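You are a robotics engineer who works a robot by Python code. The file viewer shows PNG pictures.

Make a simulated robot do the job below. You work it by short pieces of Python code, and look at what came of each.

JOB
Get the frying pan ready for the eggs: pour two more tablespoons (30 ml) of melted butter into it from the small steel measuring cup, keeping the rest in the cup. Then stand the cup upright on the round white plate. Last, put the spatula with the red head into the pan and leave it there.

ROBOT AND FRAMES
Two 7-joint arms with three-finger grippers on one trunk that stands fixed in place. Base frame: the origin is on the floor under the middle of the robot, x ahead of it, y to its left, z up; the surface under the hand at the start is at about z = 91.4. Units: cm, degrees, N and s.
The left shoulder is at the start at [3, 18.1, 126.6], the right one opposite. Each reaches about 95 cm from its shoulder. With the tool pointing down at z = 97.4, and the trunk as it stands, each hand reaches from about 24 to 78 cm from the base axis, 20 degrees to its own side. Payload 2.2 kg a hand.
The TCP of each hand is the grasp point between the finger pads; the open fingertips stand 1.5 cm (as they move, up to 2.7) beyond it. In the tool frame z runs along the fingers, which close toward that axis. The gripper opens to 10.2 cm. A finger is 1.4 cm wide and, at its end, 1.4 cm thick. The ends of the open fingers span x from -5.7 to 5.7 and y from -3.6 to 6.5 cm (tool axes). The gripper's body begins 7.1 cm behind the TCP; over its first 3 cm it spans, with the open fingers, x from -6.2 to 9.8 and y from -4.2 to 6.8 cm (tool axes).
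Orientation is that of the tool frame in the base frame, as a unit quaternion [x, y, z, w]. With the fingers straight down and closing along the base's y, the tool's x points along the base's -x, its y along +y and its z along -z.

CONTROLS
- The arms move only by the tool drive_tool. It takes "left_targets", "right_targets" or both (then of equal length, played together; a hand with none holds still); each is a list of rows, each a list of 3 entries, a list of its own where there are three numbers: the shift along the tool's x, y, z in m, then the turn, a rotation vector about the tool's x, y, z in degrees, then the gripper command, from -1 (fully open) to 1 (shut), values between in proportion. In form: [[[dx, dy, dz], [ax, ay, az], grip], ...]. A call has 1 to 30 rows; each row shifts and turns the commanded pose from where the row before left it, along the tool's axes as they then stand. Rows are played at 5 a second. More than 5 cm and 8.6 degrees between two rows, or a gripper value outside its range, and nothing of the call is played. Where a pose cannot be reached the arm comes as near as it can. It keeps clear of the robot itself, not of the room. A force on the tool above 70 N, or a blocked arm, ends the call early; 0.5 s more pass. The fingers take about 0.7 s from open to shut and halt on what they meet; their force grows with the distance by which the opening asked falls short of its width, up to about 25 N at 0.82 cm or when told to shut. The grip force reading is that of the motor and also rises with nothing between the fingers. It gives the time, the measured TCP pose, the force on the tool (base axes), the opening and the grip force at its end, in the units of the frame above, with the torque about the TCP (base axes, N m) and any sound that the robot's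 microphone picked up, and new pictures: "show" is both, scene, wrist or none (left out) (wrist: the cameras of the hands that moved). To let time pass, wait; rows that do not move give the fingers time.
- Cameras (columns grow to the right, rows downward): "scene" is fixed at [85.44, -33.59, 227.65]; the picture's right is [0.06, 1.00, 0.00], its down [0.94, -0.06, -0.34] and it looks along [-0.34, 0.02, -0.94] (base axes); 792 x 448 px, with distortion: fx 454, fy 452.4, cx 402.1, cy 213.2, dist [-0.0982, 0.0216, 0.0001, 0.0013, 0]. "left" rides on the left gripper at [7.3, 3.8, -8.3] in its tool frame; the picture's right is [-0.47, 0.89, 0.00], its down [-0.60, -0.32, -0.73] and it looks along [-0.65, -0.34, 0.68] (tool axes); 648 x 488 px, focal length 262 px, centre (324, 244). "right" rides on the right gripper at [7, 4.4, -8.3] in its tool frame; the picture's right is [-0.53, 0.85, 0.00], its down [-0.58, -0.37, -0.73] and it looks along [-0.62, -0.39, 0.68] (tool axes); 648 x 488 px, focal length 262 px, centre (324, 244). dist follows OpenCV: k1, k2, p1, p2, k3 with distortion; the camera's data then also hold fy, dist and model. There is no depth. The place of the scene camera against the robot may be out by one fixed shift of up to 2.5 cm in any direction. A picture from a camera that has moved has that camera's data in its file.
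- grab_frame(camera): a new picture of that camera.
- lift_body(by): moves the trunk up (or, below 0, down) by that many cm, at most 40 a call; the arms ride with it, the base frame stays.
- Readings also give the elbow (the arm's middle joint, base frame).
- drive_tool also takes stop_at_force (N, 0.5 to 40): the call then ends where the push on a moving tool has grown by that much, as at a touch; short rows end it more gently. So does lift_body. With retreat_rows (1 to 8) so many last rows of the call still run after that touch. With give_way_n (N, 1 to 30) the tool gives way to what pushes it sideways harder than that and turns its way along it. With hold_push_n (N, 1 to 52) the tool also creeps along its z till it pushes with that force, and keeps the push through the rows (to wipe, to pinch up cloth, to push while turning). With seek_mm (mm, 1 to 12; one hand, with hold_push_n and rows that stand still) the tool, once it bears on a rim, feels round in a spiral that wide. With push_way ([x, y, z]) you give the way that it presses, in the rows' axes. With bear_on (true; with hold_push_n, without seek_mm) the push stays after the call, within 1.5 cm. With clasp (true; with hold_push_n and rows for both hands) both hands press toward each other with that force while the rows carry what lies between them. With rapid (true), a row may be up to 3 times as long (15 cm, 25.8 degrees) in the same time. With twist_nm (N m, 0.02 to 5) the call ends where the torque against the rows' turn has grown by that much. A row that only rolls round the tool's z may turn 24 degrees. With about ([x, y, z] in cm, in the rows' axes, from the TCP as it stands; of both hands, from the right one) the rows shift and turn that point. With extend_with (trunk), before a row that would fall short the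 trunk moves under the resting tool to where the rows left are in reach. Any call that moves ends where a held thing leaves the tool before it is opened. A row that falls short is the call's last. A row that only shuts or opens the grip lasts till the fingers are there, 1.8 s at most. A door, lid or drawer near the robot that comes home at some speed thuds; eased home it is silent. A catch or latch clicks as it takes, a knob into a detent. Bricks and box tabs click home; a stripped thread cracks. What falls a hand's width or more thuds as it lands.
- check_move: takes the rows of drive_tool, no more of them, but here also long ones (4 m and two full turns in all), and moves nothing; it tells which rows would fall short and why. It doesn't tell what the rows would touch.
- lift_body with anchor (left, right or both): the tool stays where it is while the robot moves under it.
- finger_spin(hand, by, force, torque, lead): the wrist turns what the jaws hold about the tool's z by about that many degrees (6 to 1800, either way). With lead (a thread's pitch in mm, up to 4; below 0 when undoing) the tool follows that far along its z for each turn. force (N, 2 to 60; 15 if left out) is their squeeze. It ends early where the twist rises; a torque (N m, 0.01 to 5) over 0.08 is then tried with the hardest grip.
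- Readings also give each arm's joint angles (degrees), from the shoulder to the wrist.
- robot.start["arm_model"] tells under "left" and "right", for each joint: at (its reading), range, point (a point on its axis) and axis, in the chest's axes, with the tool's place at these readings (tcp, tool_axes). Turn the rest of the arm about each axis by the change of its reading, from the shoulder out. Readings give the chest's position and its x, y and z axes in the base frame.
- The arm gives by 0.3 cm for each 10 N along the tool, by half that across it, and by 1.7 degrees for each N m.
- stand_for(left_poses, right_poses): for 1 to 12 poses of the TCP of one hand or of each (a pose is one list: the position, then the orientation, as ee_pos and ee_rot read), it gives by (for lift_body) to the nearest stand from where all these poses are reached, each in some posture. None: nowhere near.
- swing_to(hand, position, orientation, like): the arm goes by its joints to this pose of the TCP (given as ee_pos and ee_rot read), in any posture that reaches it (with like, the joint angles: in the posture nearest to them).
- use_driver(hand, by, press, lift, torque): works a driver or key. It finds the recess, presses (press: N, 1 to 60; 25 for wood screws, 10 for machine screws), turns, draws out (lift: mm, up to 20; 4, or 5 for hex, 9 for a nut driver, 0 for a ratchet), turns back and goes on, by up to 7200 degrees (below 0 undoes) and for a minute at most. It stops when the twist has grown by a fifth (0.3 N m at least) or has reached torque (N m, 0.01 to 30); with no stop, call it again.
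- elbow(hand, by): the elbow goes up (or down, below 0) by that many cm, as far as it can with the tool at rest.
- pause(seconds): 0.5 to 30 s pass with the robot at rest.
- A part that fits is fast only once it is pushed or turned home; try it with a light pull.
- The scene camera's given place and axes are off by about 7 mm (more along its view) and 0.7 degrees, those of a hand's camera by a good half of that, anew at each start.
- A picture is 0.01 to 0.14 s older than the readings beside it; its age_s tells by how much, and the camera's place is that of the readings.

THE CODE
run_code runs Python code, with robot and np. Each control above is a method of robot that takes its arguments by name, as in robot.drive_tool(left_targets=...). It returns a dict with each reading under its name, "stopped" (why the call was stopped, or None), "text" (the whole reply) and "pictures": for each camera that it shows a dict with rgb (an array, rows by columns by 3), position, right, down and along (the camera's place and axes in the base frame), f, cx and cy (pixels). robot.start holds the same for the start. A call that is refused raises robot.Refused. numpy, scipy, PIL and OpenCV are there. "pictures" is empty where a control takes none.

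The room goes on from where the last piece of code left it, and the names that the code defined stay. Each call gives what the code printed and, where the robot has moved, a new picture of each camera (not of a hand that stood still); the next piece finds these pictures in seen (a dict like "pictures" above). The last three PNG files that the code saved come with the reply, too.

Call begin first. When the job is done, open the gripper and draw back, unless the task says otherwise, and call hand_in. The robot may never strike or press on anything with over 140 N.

Request:
begin()

```text
The code runs in /workdir/runs/start0.
t: 0.0
left_ee_pos: [56.95, -4.52, 129.18]
left_ee_rot: [0.0, 1.0, 0.001, -0.001]
left_contact_force: [0.8, 0.0, -0.2]
left_torque: [0.03, -0.02, -0.02]
left_grip_width: 9.99
left_grip_force: 0.0
left_joint angles: [-29.1, 44.1, -4.9, 72.1, -17.8, 79.1, 34.1]
left_elbow: [27.15, 14.25, 155.12]
right_ee_pos: [16.59, -58.87, 131.46]
right_ee_rot: [0.0, 1.0, 0.001, -0.001]
right_contact_force: [0.0, -0.6, 0.4]
right_torque: [0.0, 0.0, -0.01]
right_grip_width: 9.96
right_grip_force: 0.1
right_joint angles: [64.9, -18.3, 14.8, 94.0, -8.8, 71.3, -63.4]
right_elbow: [1.31, -27.9, 162.16]
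trunk travel left (down, up): [-35.0, 19.0]
chest position: [0.22, -0.26, 126.47]
chest axes: [[1.0, -0.0002, -0.0022], [0.0002, 1.0, 0.0017], [0.0022, -0.0017, 1.0]]
at 0 s; pictures: scene, right, left
```

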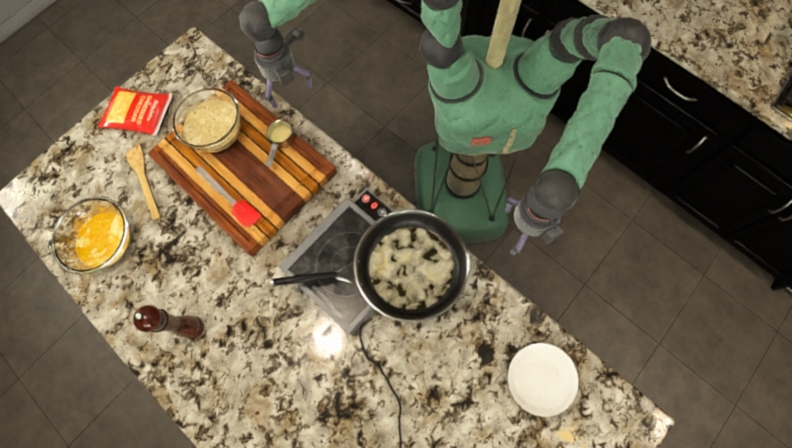

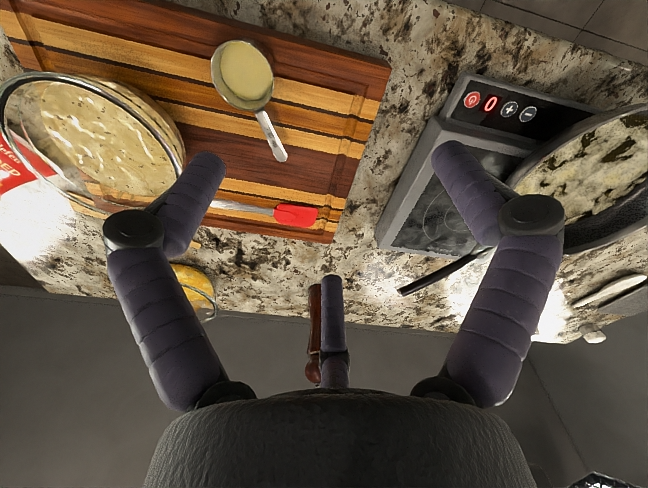

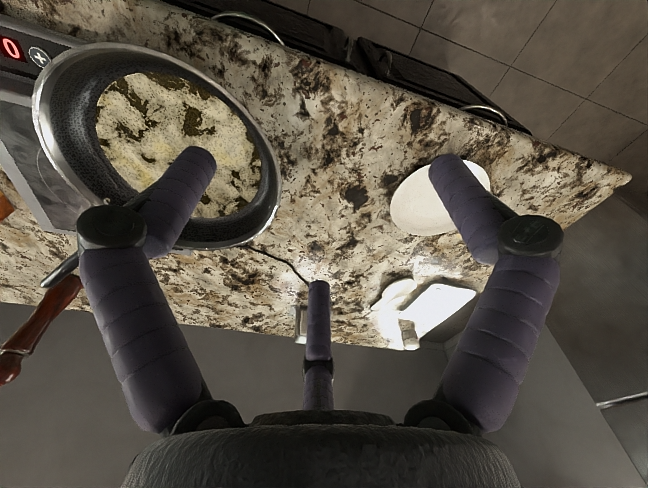

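```python
import cv2, json
from PIL import Image
print(robot.start.keys())
for k,v in robot.start.items():
    if k not in ('pictures','text'): print(k, v)
for k,p in robot.start['pictures'].items():
    print(k, {a:(b if a!='rgb' else b.shape) for a,b in p.items()})
def crop(p, x0,y0,x1,y1, s=4, name='c.png'):
    im=Image.fromarray(p['rgb'][y0:y1,x0:x1]).resize(((x1-x0)*s,(y1-y0)*s),Image.BICUBIC); im.save(name)
P0=robot.start['pictures']
crop(P0['scene'],130,60,360,270,5,'a.png')
crop(P0['right'],170,10,370,250,5,'b.png')
crop(P0['scene'],260,170,600,430,4,'c.png')
```

```text
dict_keys(['stopped', 'text', 't', 'left_ee_pos', 'left_ee_rot', 'left_contact_force', 'left_torque', 'left_grip_width', 'left_grip_force', 'left_joint angles', 'left_elbow', 'right_ee_pos', 'right_ee_rot', 'right_contact_force', 'right_torque', 'right_grip_width', 'right_grip_force', 'right_joint angles', 'right_elbow', 'trunk travel left (down, up)', 'chest position', 'chest axes', 'pictures', 'arm_model'])
stopped None
t 0.0
left_ee_pos [56.95, -4.52, 129.18]
left_ee_rot [0.0, 1.0, 0.001, -0.001]
left_contact_force [0.8, 0.0, -0.2]
left_torque [0.03, -0.02, -0.02]
left_grip_width 9.99
left_grip_force 0.0
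left_joint angles [-29.1, 44.1, -4.9, 72.1, -17.8, 79.1, 34.1]
left_elbow [27.15, 14.25, 155.12]
right_ee_pos [16.59, -58.87, 131.46]
right_ee_rot [0.0, 1.0, 0.001, -0.001]
right_contact_force [0.0, -0.6, 0.4]
right_torque [0.0, 0.0, -0.01]
right_grip_width 9.96
right_grip_force 0.1
right_joint angles [64.9, -18.3, 14.8, 94.0, -8.8, 71.3, -63.4]
right_elbow [1.31, -27.9, 162.16]
trunk travel left (down, up) [-35.0, 19.0]
chest position [0.22, -0.26, 126.47]
chest axes [[1.0, -0.0002, -0.0022], [0.0002, 1.0, 0.0017], [0.0022, -0.0017, 1.0]]
arm_model {'left': {'at': [-29.11, 44.12, -4.89, 72.14, -17.77, 79.13, 34.07], 'range': [[-129.0, 129.0], [-84.0, 118.0], [-26.0, 95.0], [2.0, 147.0], [-164.0, 164.0], [-115.0, 115.0], [-172.0, 172.0]], 'point': [[2.75, 12.57, -15.62], [2.72, 18.34, 0.11], [14.07, 17.01, 14.94], [26.96, 14.43, 28.8], [37.16, 8.92, 30.32], [56.29, -4.02, 25.99], [56.32, -4.04, 18.99]], 'axis': [[-0.0021, 0.3445, 0.9388], [0.4872, 0.8202, -0.2999], [0.4872, 0.8202, -0.2999], [0.4872, 0.8202, -0.2999], [-0.814, 0.5508, 0.1843], [0.5604, 0.8282, 0.0], [-0.0036, 0.0024, 1.0]], 'slides': [False, False, False, False, False, False, False], 'tcp': [56.37, -4.08, 3.14], 'tool_axes': [[-1.0, 0.0003, -0.0036], [0.0003, 1.0, -0.0024], [0.0036, -0.0024, -1.0]]}, 'right': {'at': [64.91, -18.29, 14.76, 94.02, -8.78, 71.35, -63.44], 'range': [[-129.0, 129.0], [-84.0, 118.0], [-26.0, 95.0], [2.0, 147.0], [-164.0, 164.0], [-115.0, 115.0], [-172.0, 172.0]], 'point': [[2.75, -12.2, -15.57], [2.72, -17.91, 0.17], [0.18, -18.98, 18.69], [1.27, -27.69, 35.66], [5.97, -38.39, 35.72], [15.95, -58.33, 28.29], [15.97, -58.35, 21.29]], 'axis': [[0.0021, 0.3413, -0.94], [0.9054, 0.3985, 0.1468], [0.9054, 0.3985, 0.1468], [0.9054, 0.3985, 0.1468], [0.4247, -0.8483, -0.3163], [0.8945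, 0.4471, 0.002], [0.0034, -0.0025, -1.0]], 'slides': [False, False, False, False, False, False, False], 'tcp': [16.03, -58.39, 5.44], 'tool_axes': [[-1.0, 0.0, -0.0034], [0.0, 1.0, -0.0025], [0.0034, -0.0025, -1.0]]}}
scene {'position': array([ 85.44, -33.59, 227.65]), 'right': array([0.064, 0.998, 0.   ]), 'down': array([ 0.9393, -0.0602, -0.3377]), 'along': array([-0.337 ,  0.0216, -0.9413]), 'f': 454.0, 'cx': 402.1, 'cy': 213.2, 'fy': 452.4, 'dist': array([-0.0982,  0.0216,  0.0001,  0.0013,  0.    ]), 'model': 'radial', 'age_s': 0.077, 'rgb': (448, 792, 3)}
right {'position': array([  9.55, -54.33, 139.8 ]), 'right': array([5.347e-01, 8.450e-01, 8.000e-04]), 'down': array([ 0.5773, -0.3659,  0.73  ]), 'along': array([ 0.6172, -0.3899, -0.6835]), 'f': 261.6, 'cx': 324.0, 'cy': 244.0, 'age_s': 0.037, 'rgb': (488, 648, 3)}
left {'position': array([ 49.63,  -0.71, 137.34]), 'right': array([ 0.4658,  0.8848, -0.0014]), 'down': array([ 0.6048, -0.3172,  0.7305]), 'along': array([ 0.646 , -0.3412, -0.6829]), 'f': 261.6, 'cx': 324.0, 'cy': 244.0, 'age_s': 0.017, 'rgb': (488, 648, 3)}
at 0 s; pictures: a.png, b.png, c.png
```

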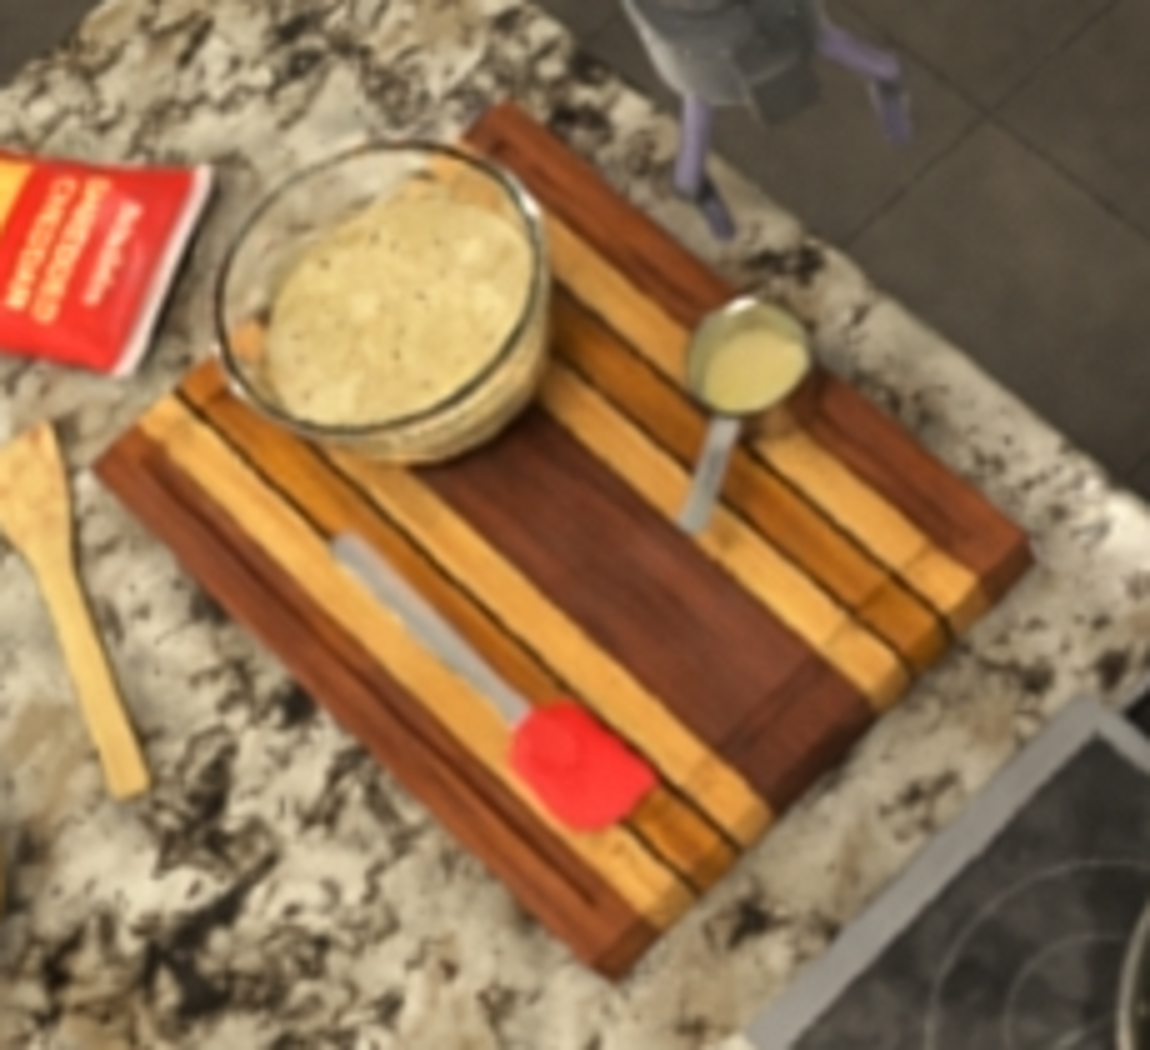

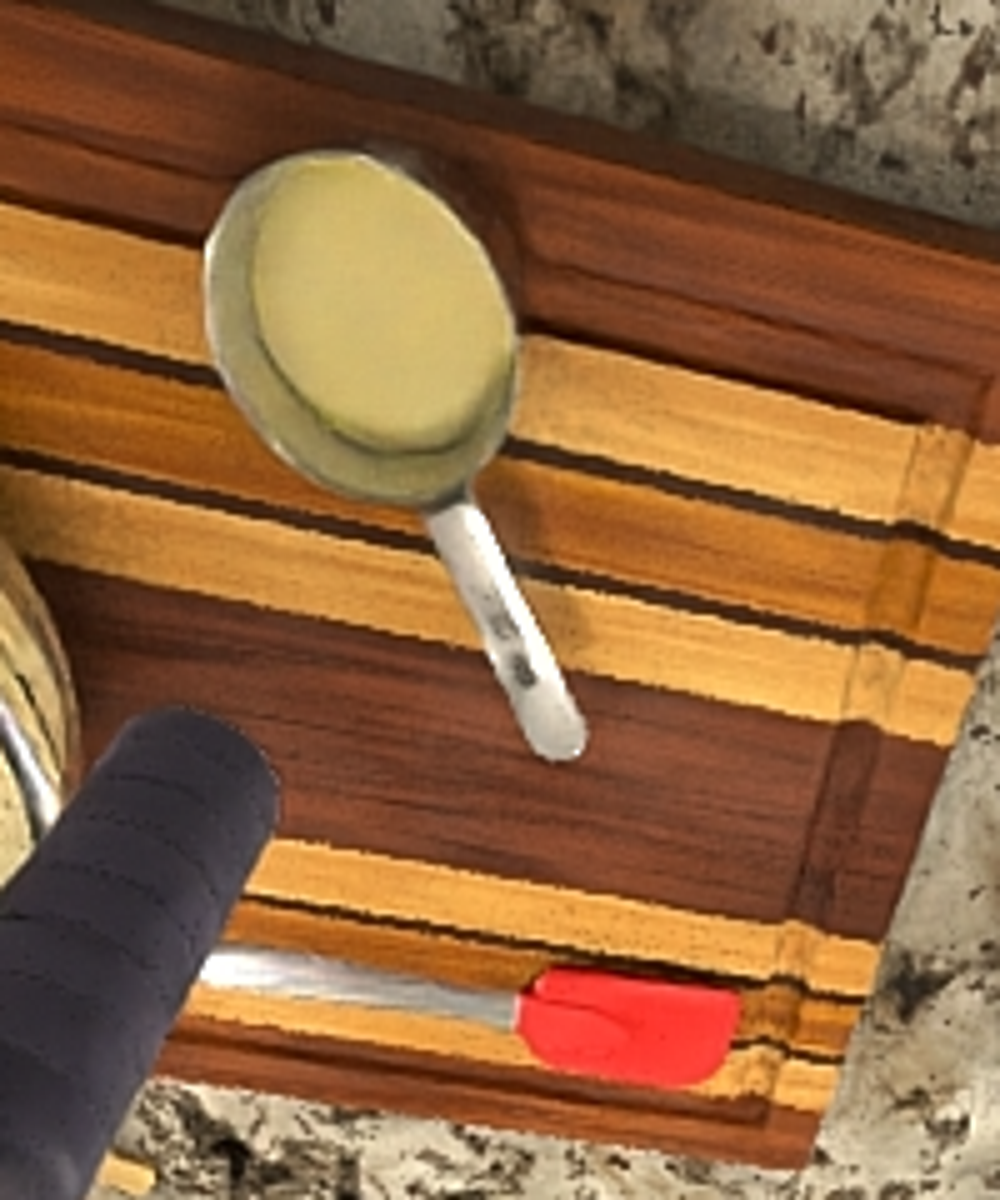

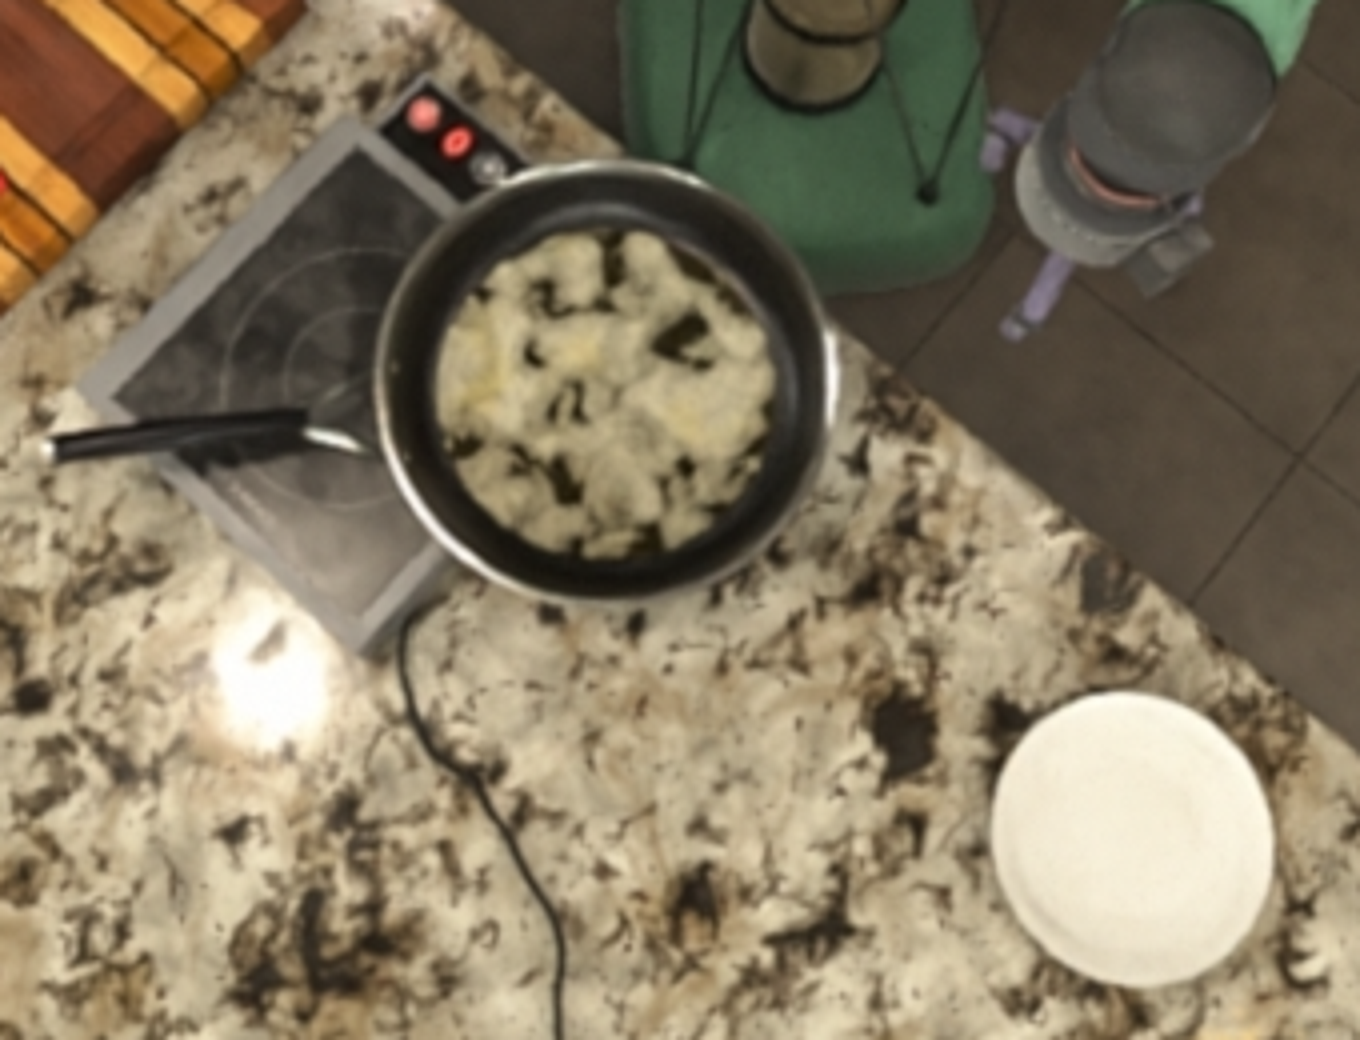

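```python
from scipy.spatial.transform import Rotation as Rot
from scipy.optimize import least_squares
np.set_printoptions(precision=2, suppress=True, linewidth=160)
def ray(p,u,v):
    if 'dist' in p and p.get('dist') is not None:
        K=np.array([[p['f'],0,p['cx']],[0,p['fy'],p['cy']],[0,0,1.]])
        x,y=cv2.undistortPoints(np.array([[[u,v]]],float),K,np.array(p['dist'],float))[0,0]
    else:
        x=(u-p['cx'])/p['f']; y=(v-p['cy'])/p['f']
    d=np.array(p['along'])+x*np.array(p['right'])+y*np.array(p['down'])
    return np.array(p['position'],float), d/np.linalg.norm(d)
def atz(p,u,v,z):
    o,d=ray(p,u,v); return o+d*(z-o[2])/d[2]
def proj(p,X):
    X=np.atleast_2d(np.array(X,float))-p['position']
    z=X@p['along']; x=X@p['right']/z; y=X@p['down']/z
    if 'dist' in p and p.get('dist') is not None:
        k1,k2,p1,p2,k3=p['dist']; r2=x*x+y*y; c=1+k1*r2+k2*r2**2+k3*r2**3
        x,y=x*c+2*p1*x*y+p2*(r2+2*x*x), y*c+p1*(r2+2*y*y)+2*p2*x*y
        return np.stack([p['cx']+p['f']*x,p['cy']+p['fy']*y],1)
    return np.stack([p['cx']+p['f']*x,p['cy']+p['f']*y],1)
def tri(*obs):
    A=np.zeros((3,3));b=np.zeros(3);rs=[]
    for p,u,v in obs:
        o,d=ray(p,u,v);M=np.eye(3)-np.outer(d,d);A+=M;b+=M@o;rs.append((o,M))
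    X=np.linalg.solve(A,b); return X,[round(float(np.linalg.norm(M@(X-o))),2) for o,M in rs]
S,Rr,L=P0['scene'],P0['right'],P0['left']
print('cup rim',tri((S,279.8,131.2),(Rr,242.5,75.5)))
print('cup handle end',tri((S,268.3,166),(Rr,282,161)))
print('board corner',tri((S,335.5,167.5),(Rr,391,64)))
print('board corner2',tri((S,252,254),(Rr,331.5,243)))
print('spat neck',tri((S,234,204),(Rr,274,212.5)))
print('pan handle end',tri((S,273,282.5),(Rr,399,291)))
print('0 display',tri((S,374,205.5),(Rr,490.5,103.5),(L,11,48)))
print('plate',tri((S,543,379),(L,441,196)))
print('pan',tri((S,411,268),(L,166,143)))
crop(P0['left'],0,0,324,300,4,'a.png')
crop(P0['right'],350,40,648,340,4,'b.png')
```

```text
cup rim (array([ 11.93, -66.98, 104.89]), [0.02, 0.02])
cup handle end (array([ 23.23, -70.42, 103.84]), [0.0, 0.0])
board corner (array([ 22.18, -51.12,  97.51]), [0.43, 0.43])
board corner2 (array([ 48.74, -76.65,  97.08]), [0.32, 0.32])
spat neck (array([ 33.18, -81.72,  98.88]), [0.41, 0.41])
pan handle end (array([ 60.13, -66.7 , 107.86]), [0.02, 0.02])
0 display (array([ 36.24, -39.76,  95.93]), [1.19, 0.51, 1.1])
plate (array([89.79,  5.7 , 93.34]), [0.35, 0.35])
pan (array([ 55.62, -29.57,  99.71]), [0.99, 0.99])
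at 0 s; pictures: a.png, b.png
```

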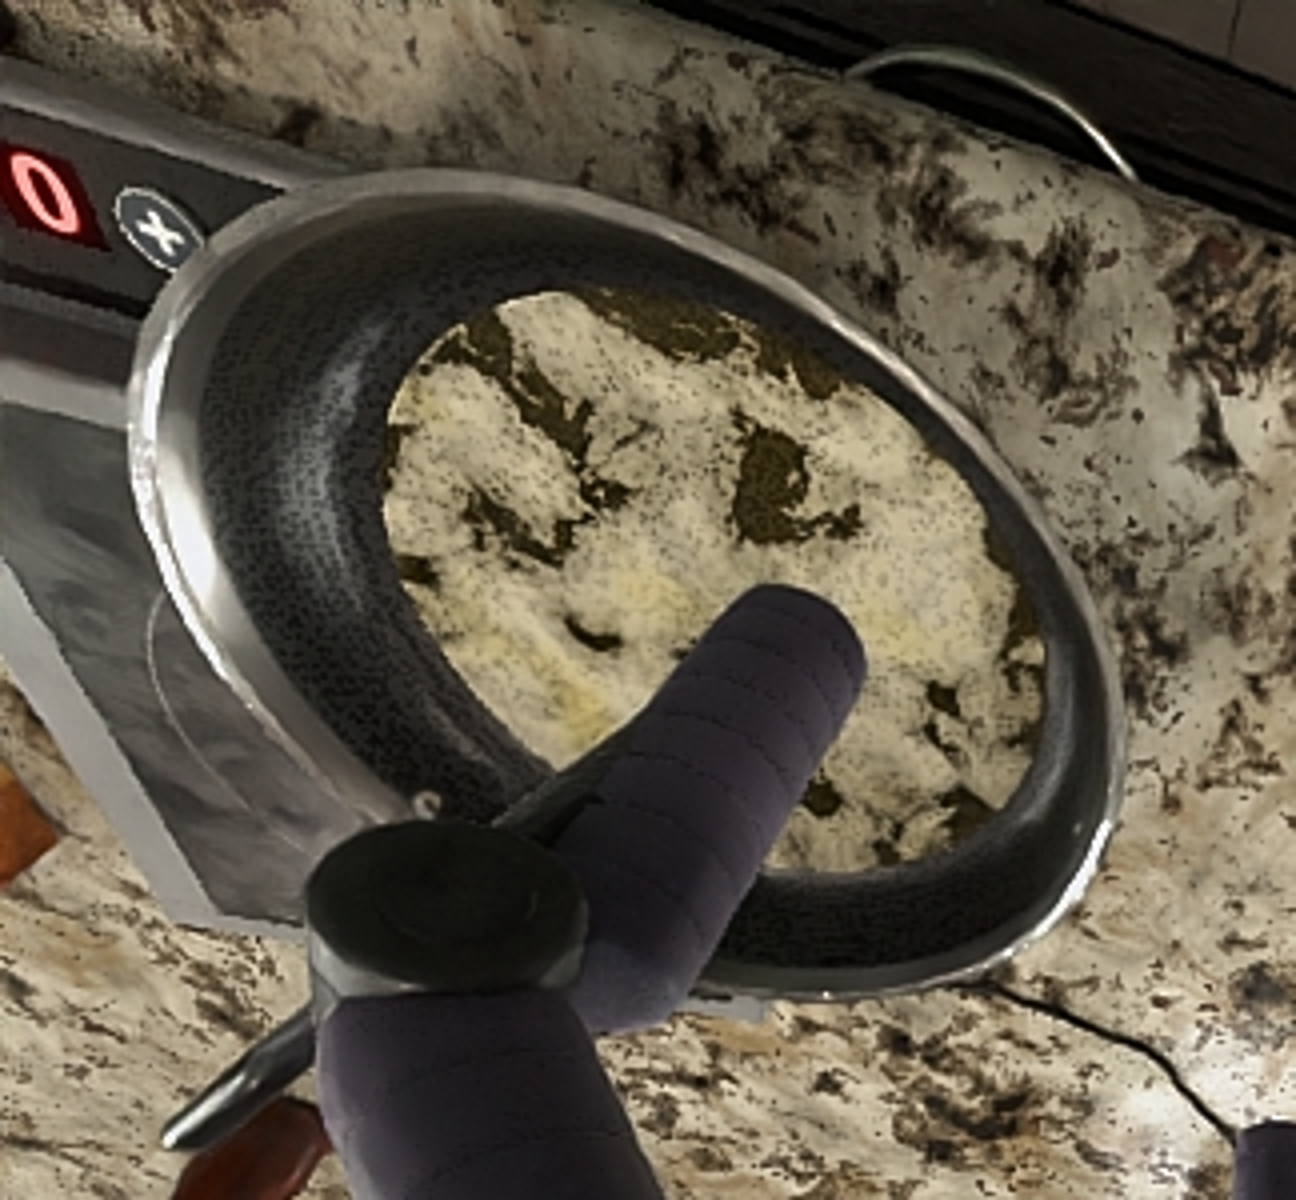

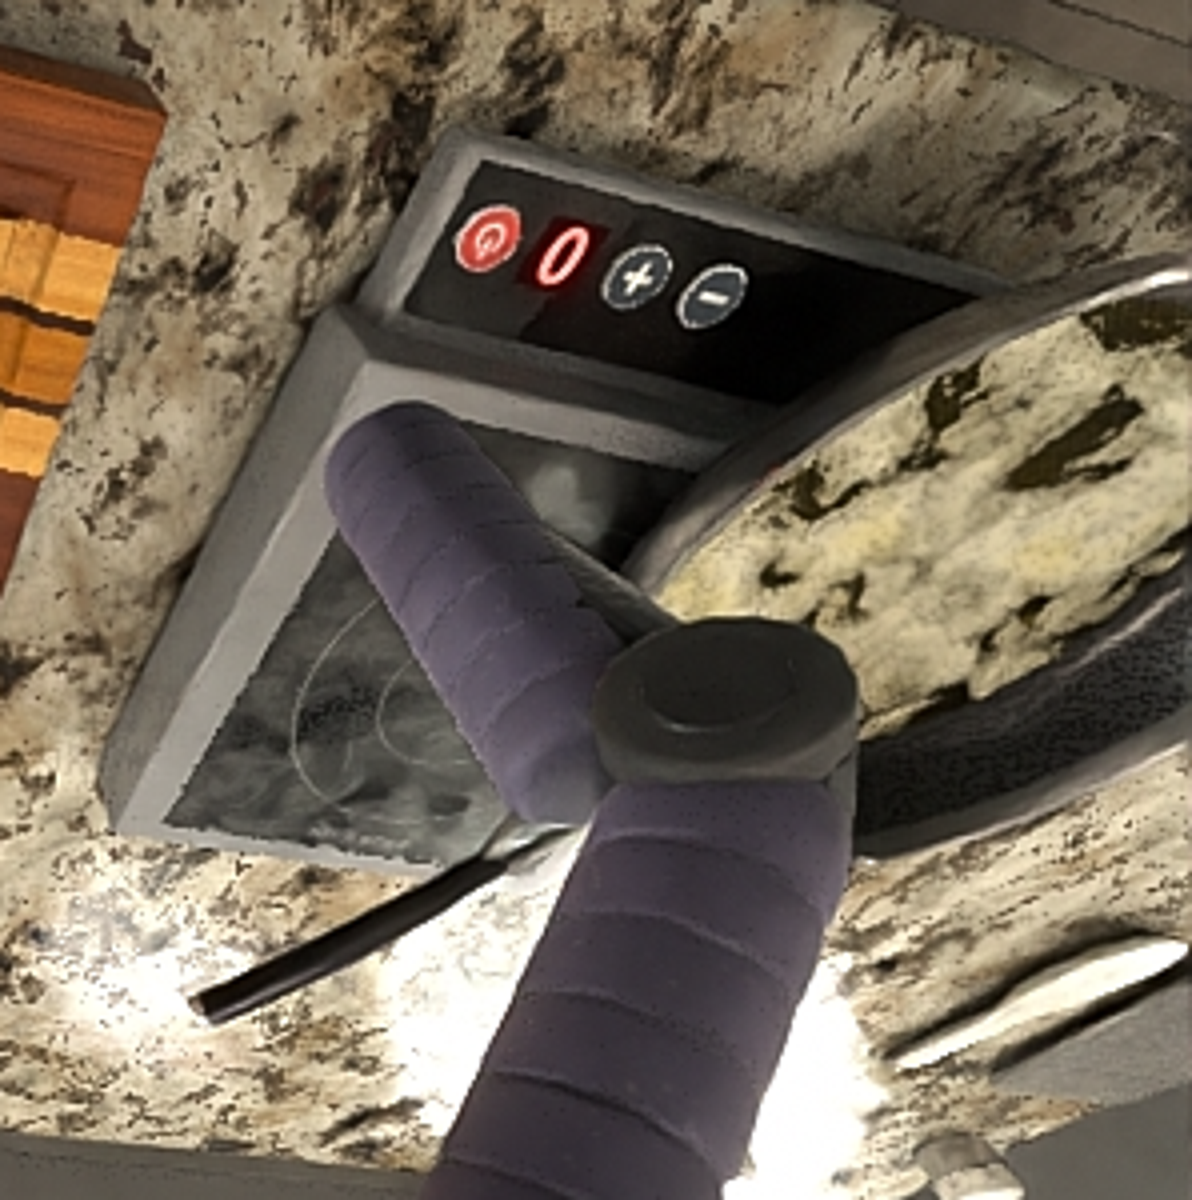

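```python
state={'last':robot.start,'grip':{'left':-1.,'right':-1.}}
def pose(h,r=None):
    r=r or state['last']
    return np.array(r[h+'_ee_pos'],float), Rot.from_quat(r[h+'_ee_rot'])
def rows_between(p0,R0,p1,R1,grip,step=2.5,astep=5.0,nmin=1,ease=False):
    w=(R0.inv()*R1).as_rotvec(); 
    n=max(nmin,int(np.ceil(np.linalg.norm(p1-p0)/step)),int(np.ceil(np.degrees(np.linalg.norm(w))/astep)))
    if ease:
        n=int(np.ceil(n*1.57))+1
        s=0.5-0.5*np.cos(np.linspace(0,np.pi,n+1))
    else: s=np.linspace(0,1,n+1)
    rows=[]
    for i in range(n):
        Ri=R0*Rot.from_rotvec(w*s[i]); ds=s[i+1]-s[i]
        d=Ri.inv().apply((p1-p0)*ds)/100
        rows.append([d.tolist(),np.degrees(w*ds).tolist(),float(grip)])
    return rows
def brief(r,h):
    print(h,'t',r['t'],'pos',r[h+'_ee_pos'],'rot',r[h+'_ee_rot'],'F',r[h+'_contact_force'],'T',r[h+'_torque'],'w',r[h+'_grip_width'],'gf',r[h+'_grip_force'],'J',r[h+'_joint angles'],'stop',r['stopped'])
def play(h,rows,verbose=True,**kw):
    for i in range(0,len(rows),30):
        r=robot.drive_tool(**{h+'_targets':rows[i:i+30]},**kw); state['last']=r
        state['grip'][h]=rows[min(i+29,len(rows)-1)][2]
        if r['stopped']: break
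    if verbose: brief(r,h)
    return r
def goto(h,p1,R1=None,grip=None,step=2.5,astep=5.0,ease=False,verbose=True,**kw):
    p0,R0=pose(h); R1=R0 if R1 is None else R1
    g=state['grip'][h] if grip is None else grip
    return play(h,rows_between(p0,R0,np.array(p1,float),R1,g,step,astep,ease=ease),verbose,**kw)
def check(h,p1,R1):
    p0,R0=pose(h)
    rows=rows_between(p0,R0,np.array(p1,float),R1,state['grip'][h],step=10,astep=20)
    return robot.check_move(**{h+'_targets':rows})['text']
RD=Rot.from_quat([0,1,0,0])
def Rz(a): return Rot.from_euler('z',a,degrees=True)
def Rtilt(yaw,tilt,roll=0):
    # tool z leans by tilt from straight down toward heading yaw
    return Rz(yaw)*Rot.from_euler('y',-tilt,degrees=True)*RD*Rz(roll)
def grab(c):
    r=robot.grab_frame(camera=c); return r['pictures'][c]
for h,yaw in (('left',-8),('right',15)):
    for tilt in (0,20,30,40,50,60,75):
        out=[]
        for d in (0,4,8,12):
            p=np.array([90,5.7,97.])-d*np.array([np.cos(np.radians(yaw)),np.sin(np.radians(yaw)),0])
            r=robot.stand_for(**{h+'_poses':[list(map(float,p))+list(map(float,Rtilt(yaw,tilt).as_quat()))]})
            out.append(r.get('by'))
        print(h,tilt,out)
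print(r)
for n,(u,v) in dict(a=(281,267),b=(349,333),c=(351,200),ring=(354,264)).items(): print(n,atz(S,u,v,99))
print('bowl',atz(S,207,118,108),atz(S,240,118,108))
```

```text
left 0 [None, None, None, None]
left 20 [None, None, None, 0.0]
left 30 [None, None, -10.0, -10.0]
left 40 [None, None, -10.0, -10.0]
left 50 [None, -10.0, -10.0, -10.0]
left 60 [-10.0, -10.0, -10.0, -10.0]
left 75 [-20.0, -20.0, -20.0, -10.0]
right 0 [None, None, None, None]
right 20 [None, None, None, None]
right 30 [None, None, None, None]
right 40 [None, None, None, 10.0]
right 50 [None, None, 0.0, 0.0]
right 60 [None, 0.0, 0.0, -10.0]
right 75 [None, -10.0, -10.0, -10.0]
{'stopped': None, 'text': 'by: -10.0', 'by': -10.0, 'pictures': {}}
a [ 53.79 -66.92  99.  ]
b [ 73.75 -47.6   99.  ]
c [ 34.1  -45.91  99.  ]
ring [ 54.17 -45.57  99.  ]
bowl [  7.24 -89.38 108.  ] [  8.12 -78.83 108.  ]
at 0 s; pictures: scene
```

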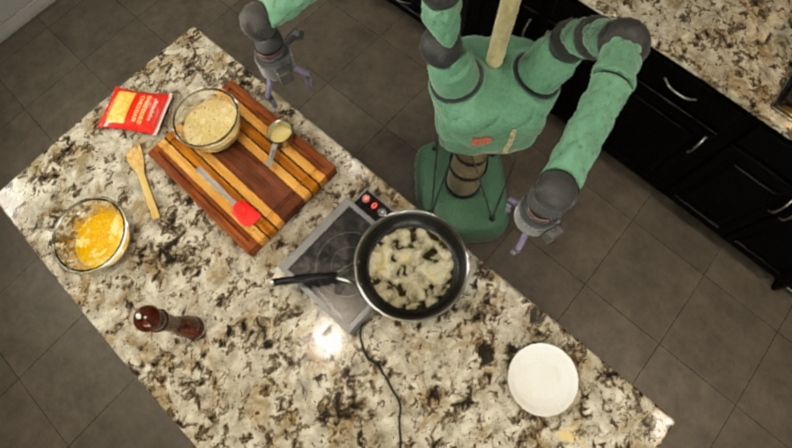

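```python
VR=[P0['right']]; VL=[P0['left']]
r=goto('right',[10,-62,121],RD); VR.append(grab('right'))
r=goto('left',[68,8,118],Rz(28)*RD); VL.append(grab('left'))
```

```text
right t 2.7 pos [9.93, -61.74, 121.1] rot [0.0, 1.0, 0.001, -0.001] F [-0.5, -0.1, -0.1] T [-0.03, 0.01, -0.02] w 9.96 gf 0.1 J [79.3, -14.8, 20.9, 98.2, -4.4, 56.1, -77.5] stop None
left t 6.0 pos [68.0, 7.92, 118.29] rot [-0.242, 0.97, -0.001, 0.003] F [-0.6, 0.2, 1.1] T [0.03, -0.03, 0.02] w 9.99 gf 0.1 J [-12.6, 55.5, -4.3, 59.9, -20.4, 74.0, 47.2] stop None
at 6 s; pictures: scene, right, left
```

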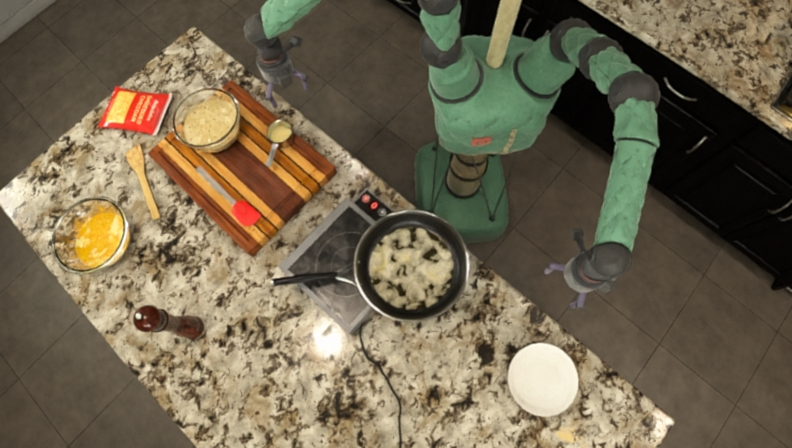

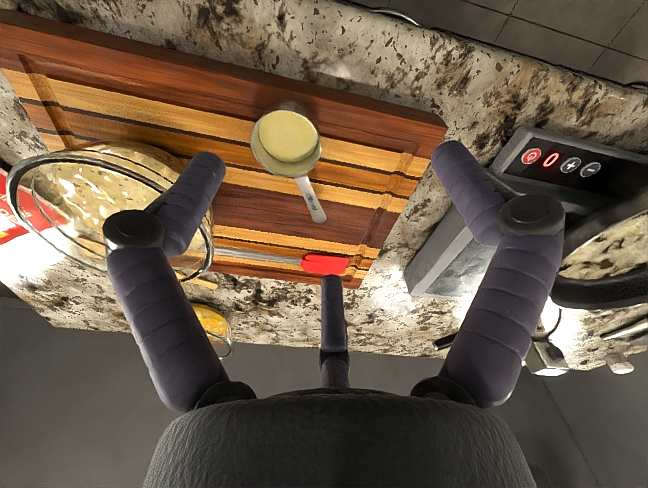

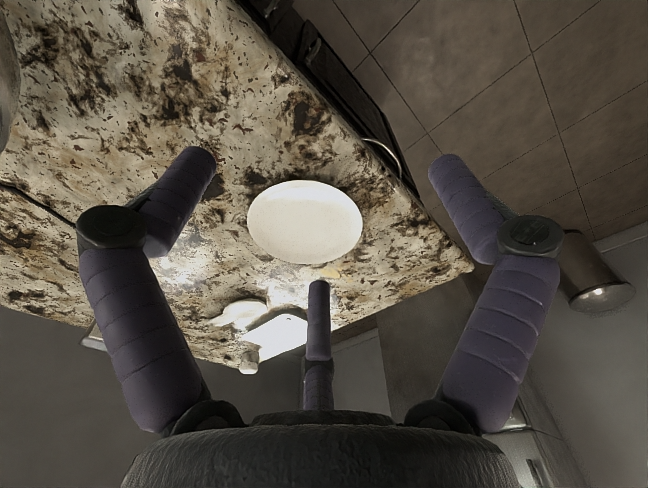

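```python
r=goto('right',[11,-65,111],RD); VR.append(grab('right'))
r=goto('right',[13,-60,112],Rz(-55)*RD); VR.append(grab('right'))
r=goto('left',[70,10,105],Rz(20)*RD); VL.append(grab('left'))
crop(VR[-2],200,80,440,320,4,'a.png')
crop(VR[-1],200,80,440,320,4,'b.png')
```

```text
right t 7.6 pos [10.89, -65.16, 110.99] rot [0.0, 1.0, -0.001, 0.003] F [0.2, 0.6, -0.6] T [-0.03, -0.01, 0.03] w 9.96 gf 0.0 J [79.7, -4.0, 25.7, 94.0, -4.5, 44.4, -77.1] stop None
right t 10.5 pos [13.04, -59.95, 112.02] rot [0.461, 0.888, -0.002, -0.002] F [-0.8, -0.1, -0.1] T [0.01, 0.0, 0.0] w 10.0 gf 0.2 J [74.7, -11.9, 28.5, 101.5, -7.9, 42.5, -14.9] stop None
left t 12.2 pos [69.93, 10.05, 105.0] rot [-0.174, 0.985, 0.0, -0.003] F [-0.3, 0.0, -0.3] T [-0.03, 0.02, 0.0] w 9.99 gf 0.1 J [-6.7, 64.8, -0.6, 55.8, -22.0, 64.5, 37.2] stop None
at 12 s; pictures: scene, right, left, a.png, b.png
```

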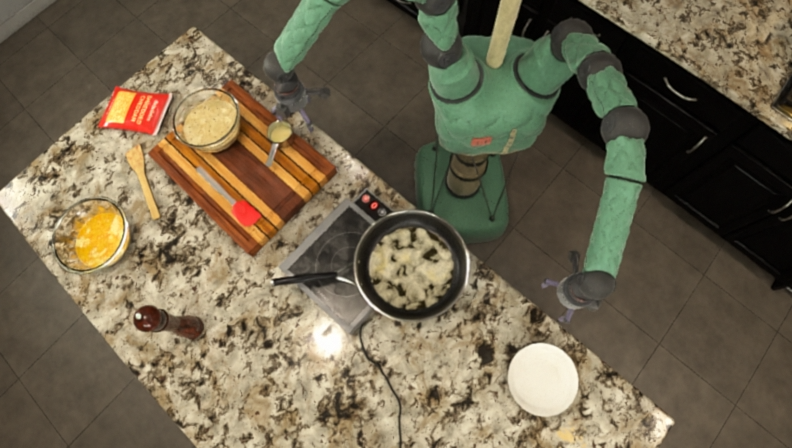

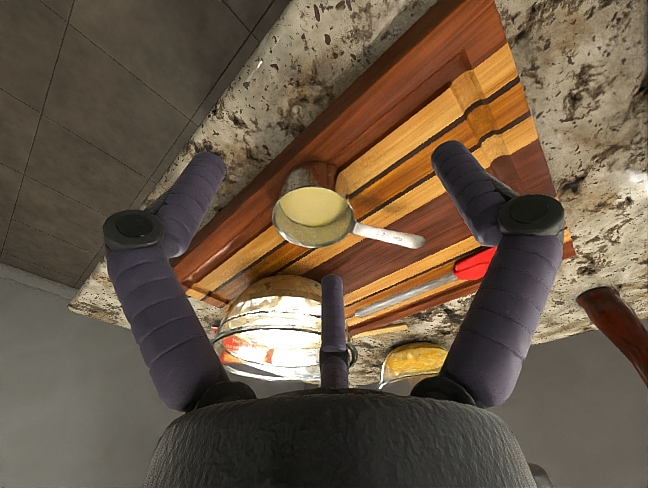

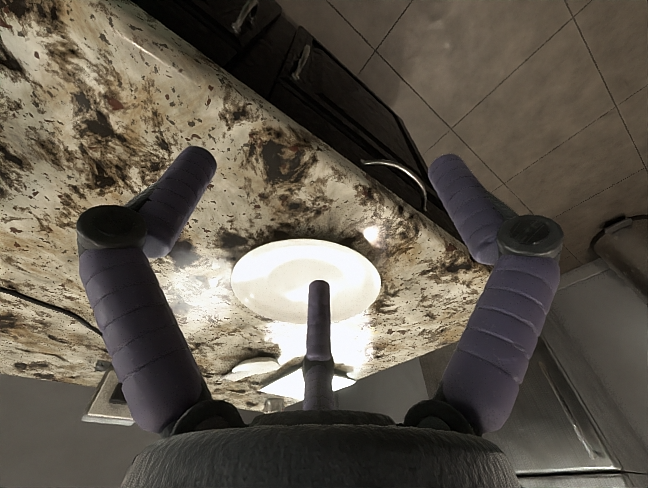

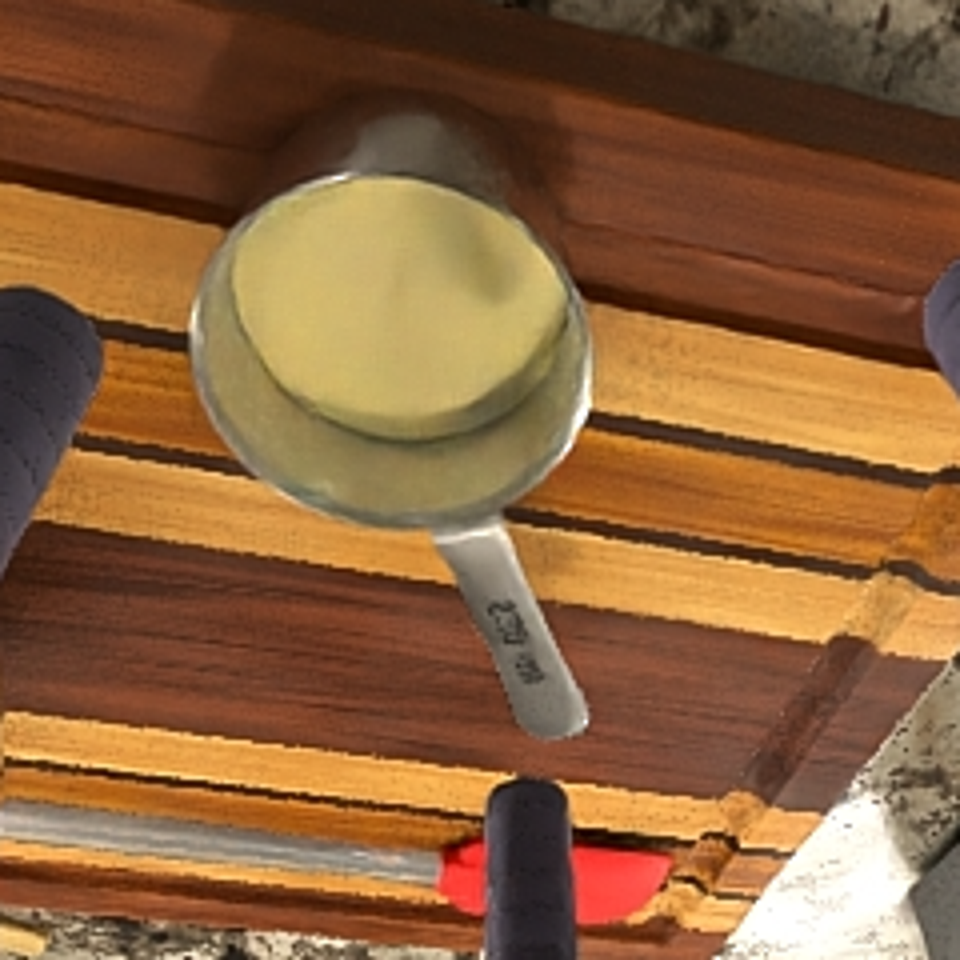

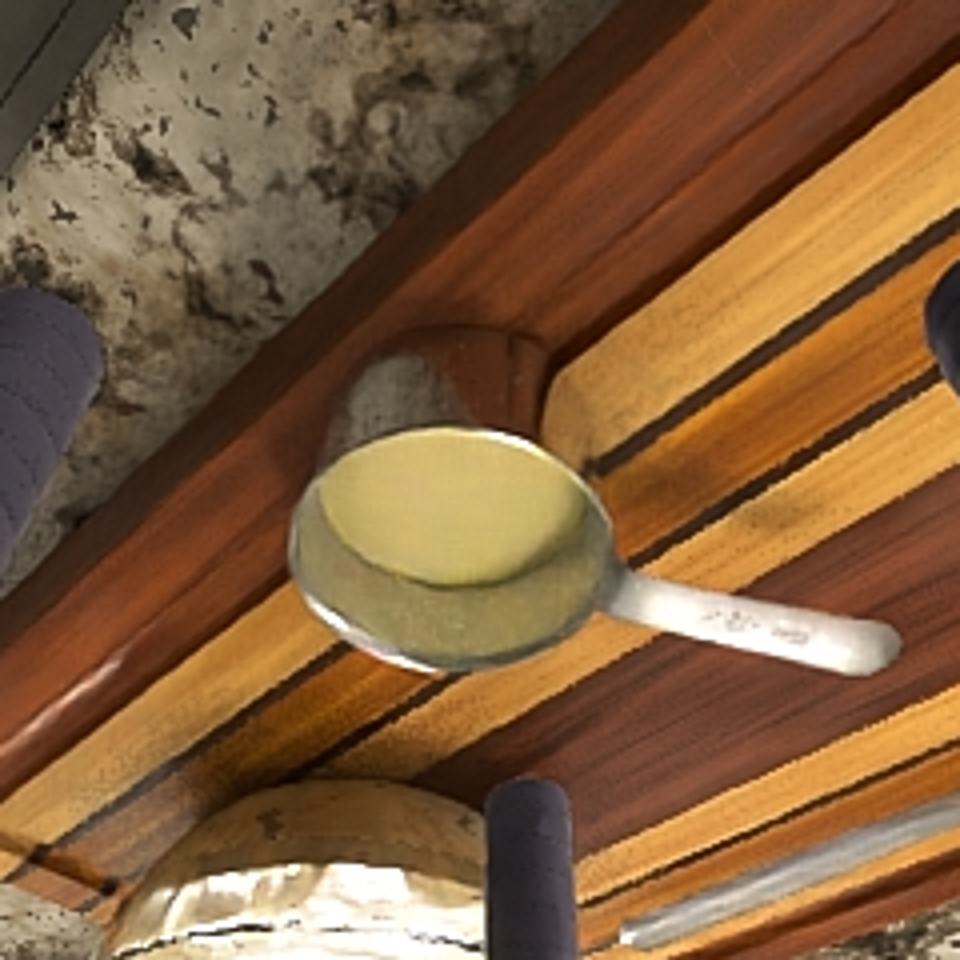

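```python
r=goto('right',[14,-65,111],Rz(-100)*RD); VR.append(grab('right'))
r=goto('right',[16,-66,111],Rz(-30)*RD); VR.append(grab('right'))
r=goto('right',[11,-66,109],Rz(35)*RD); VR.append(grab('right'))
for i,n in zip((-3,-2,-1),'abc'): crop(VR[i],180,60,460,320,4,n+'.png')
```

```text
right t 14.8 pos [14.01, -64.9, 111.13] rot [0.767, 0.641, -0.001, 0.0] F [-0.6, 0.7, -0.5] T [-0.01, -0.01, 0.03] w 9.95 gf 0.0 J [75.5, -4.0, 27.2, 91.9, -6.9, 45.4, 28.8] stop None
right t 18.3 pos [15.99, -66.14, 110.9] rot [0.257, 0.966, 0.001, 0.0] F [0.6, 0.0, 0.0] T [-0.01, 0.0, -0.01] w 9.95 gf 0.0 J [73.3, -0.4, 25.1, 89.5, -7.5, 46.8, -39.3] stop None
right t 21.3 pos [11.1, -65.97, 108.9] rot [-0.298, 0.955, 0.001, 0.001] F [-0.5, -0.1, 0.0] T [0.02, -0.03, 0.04] w 9.95 gf 0.2 J [79.8, -0.5, 25.6, 92.4, -4.8, 42.7, -111.5] stop None
at 21 s; pictures: scene, right, a.png, b.png, c.png
```

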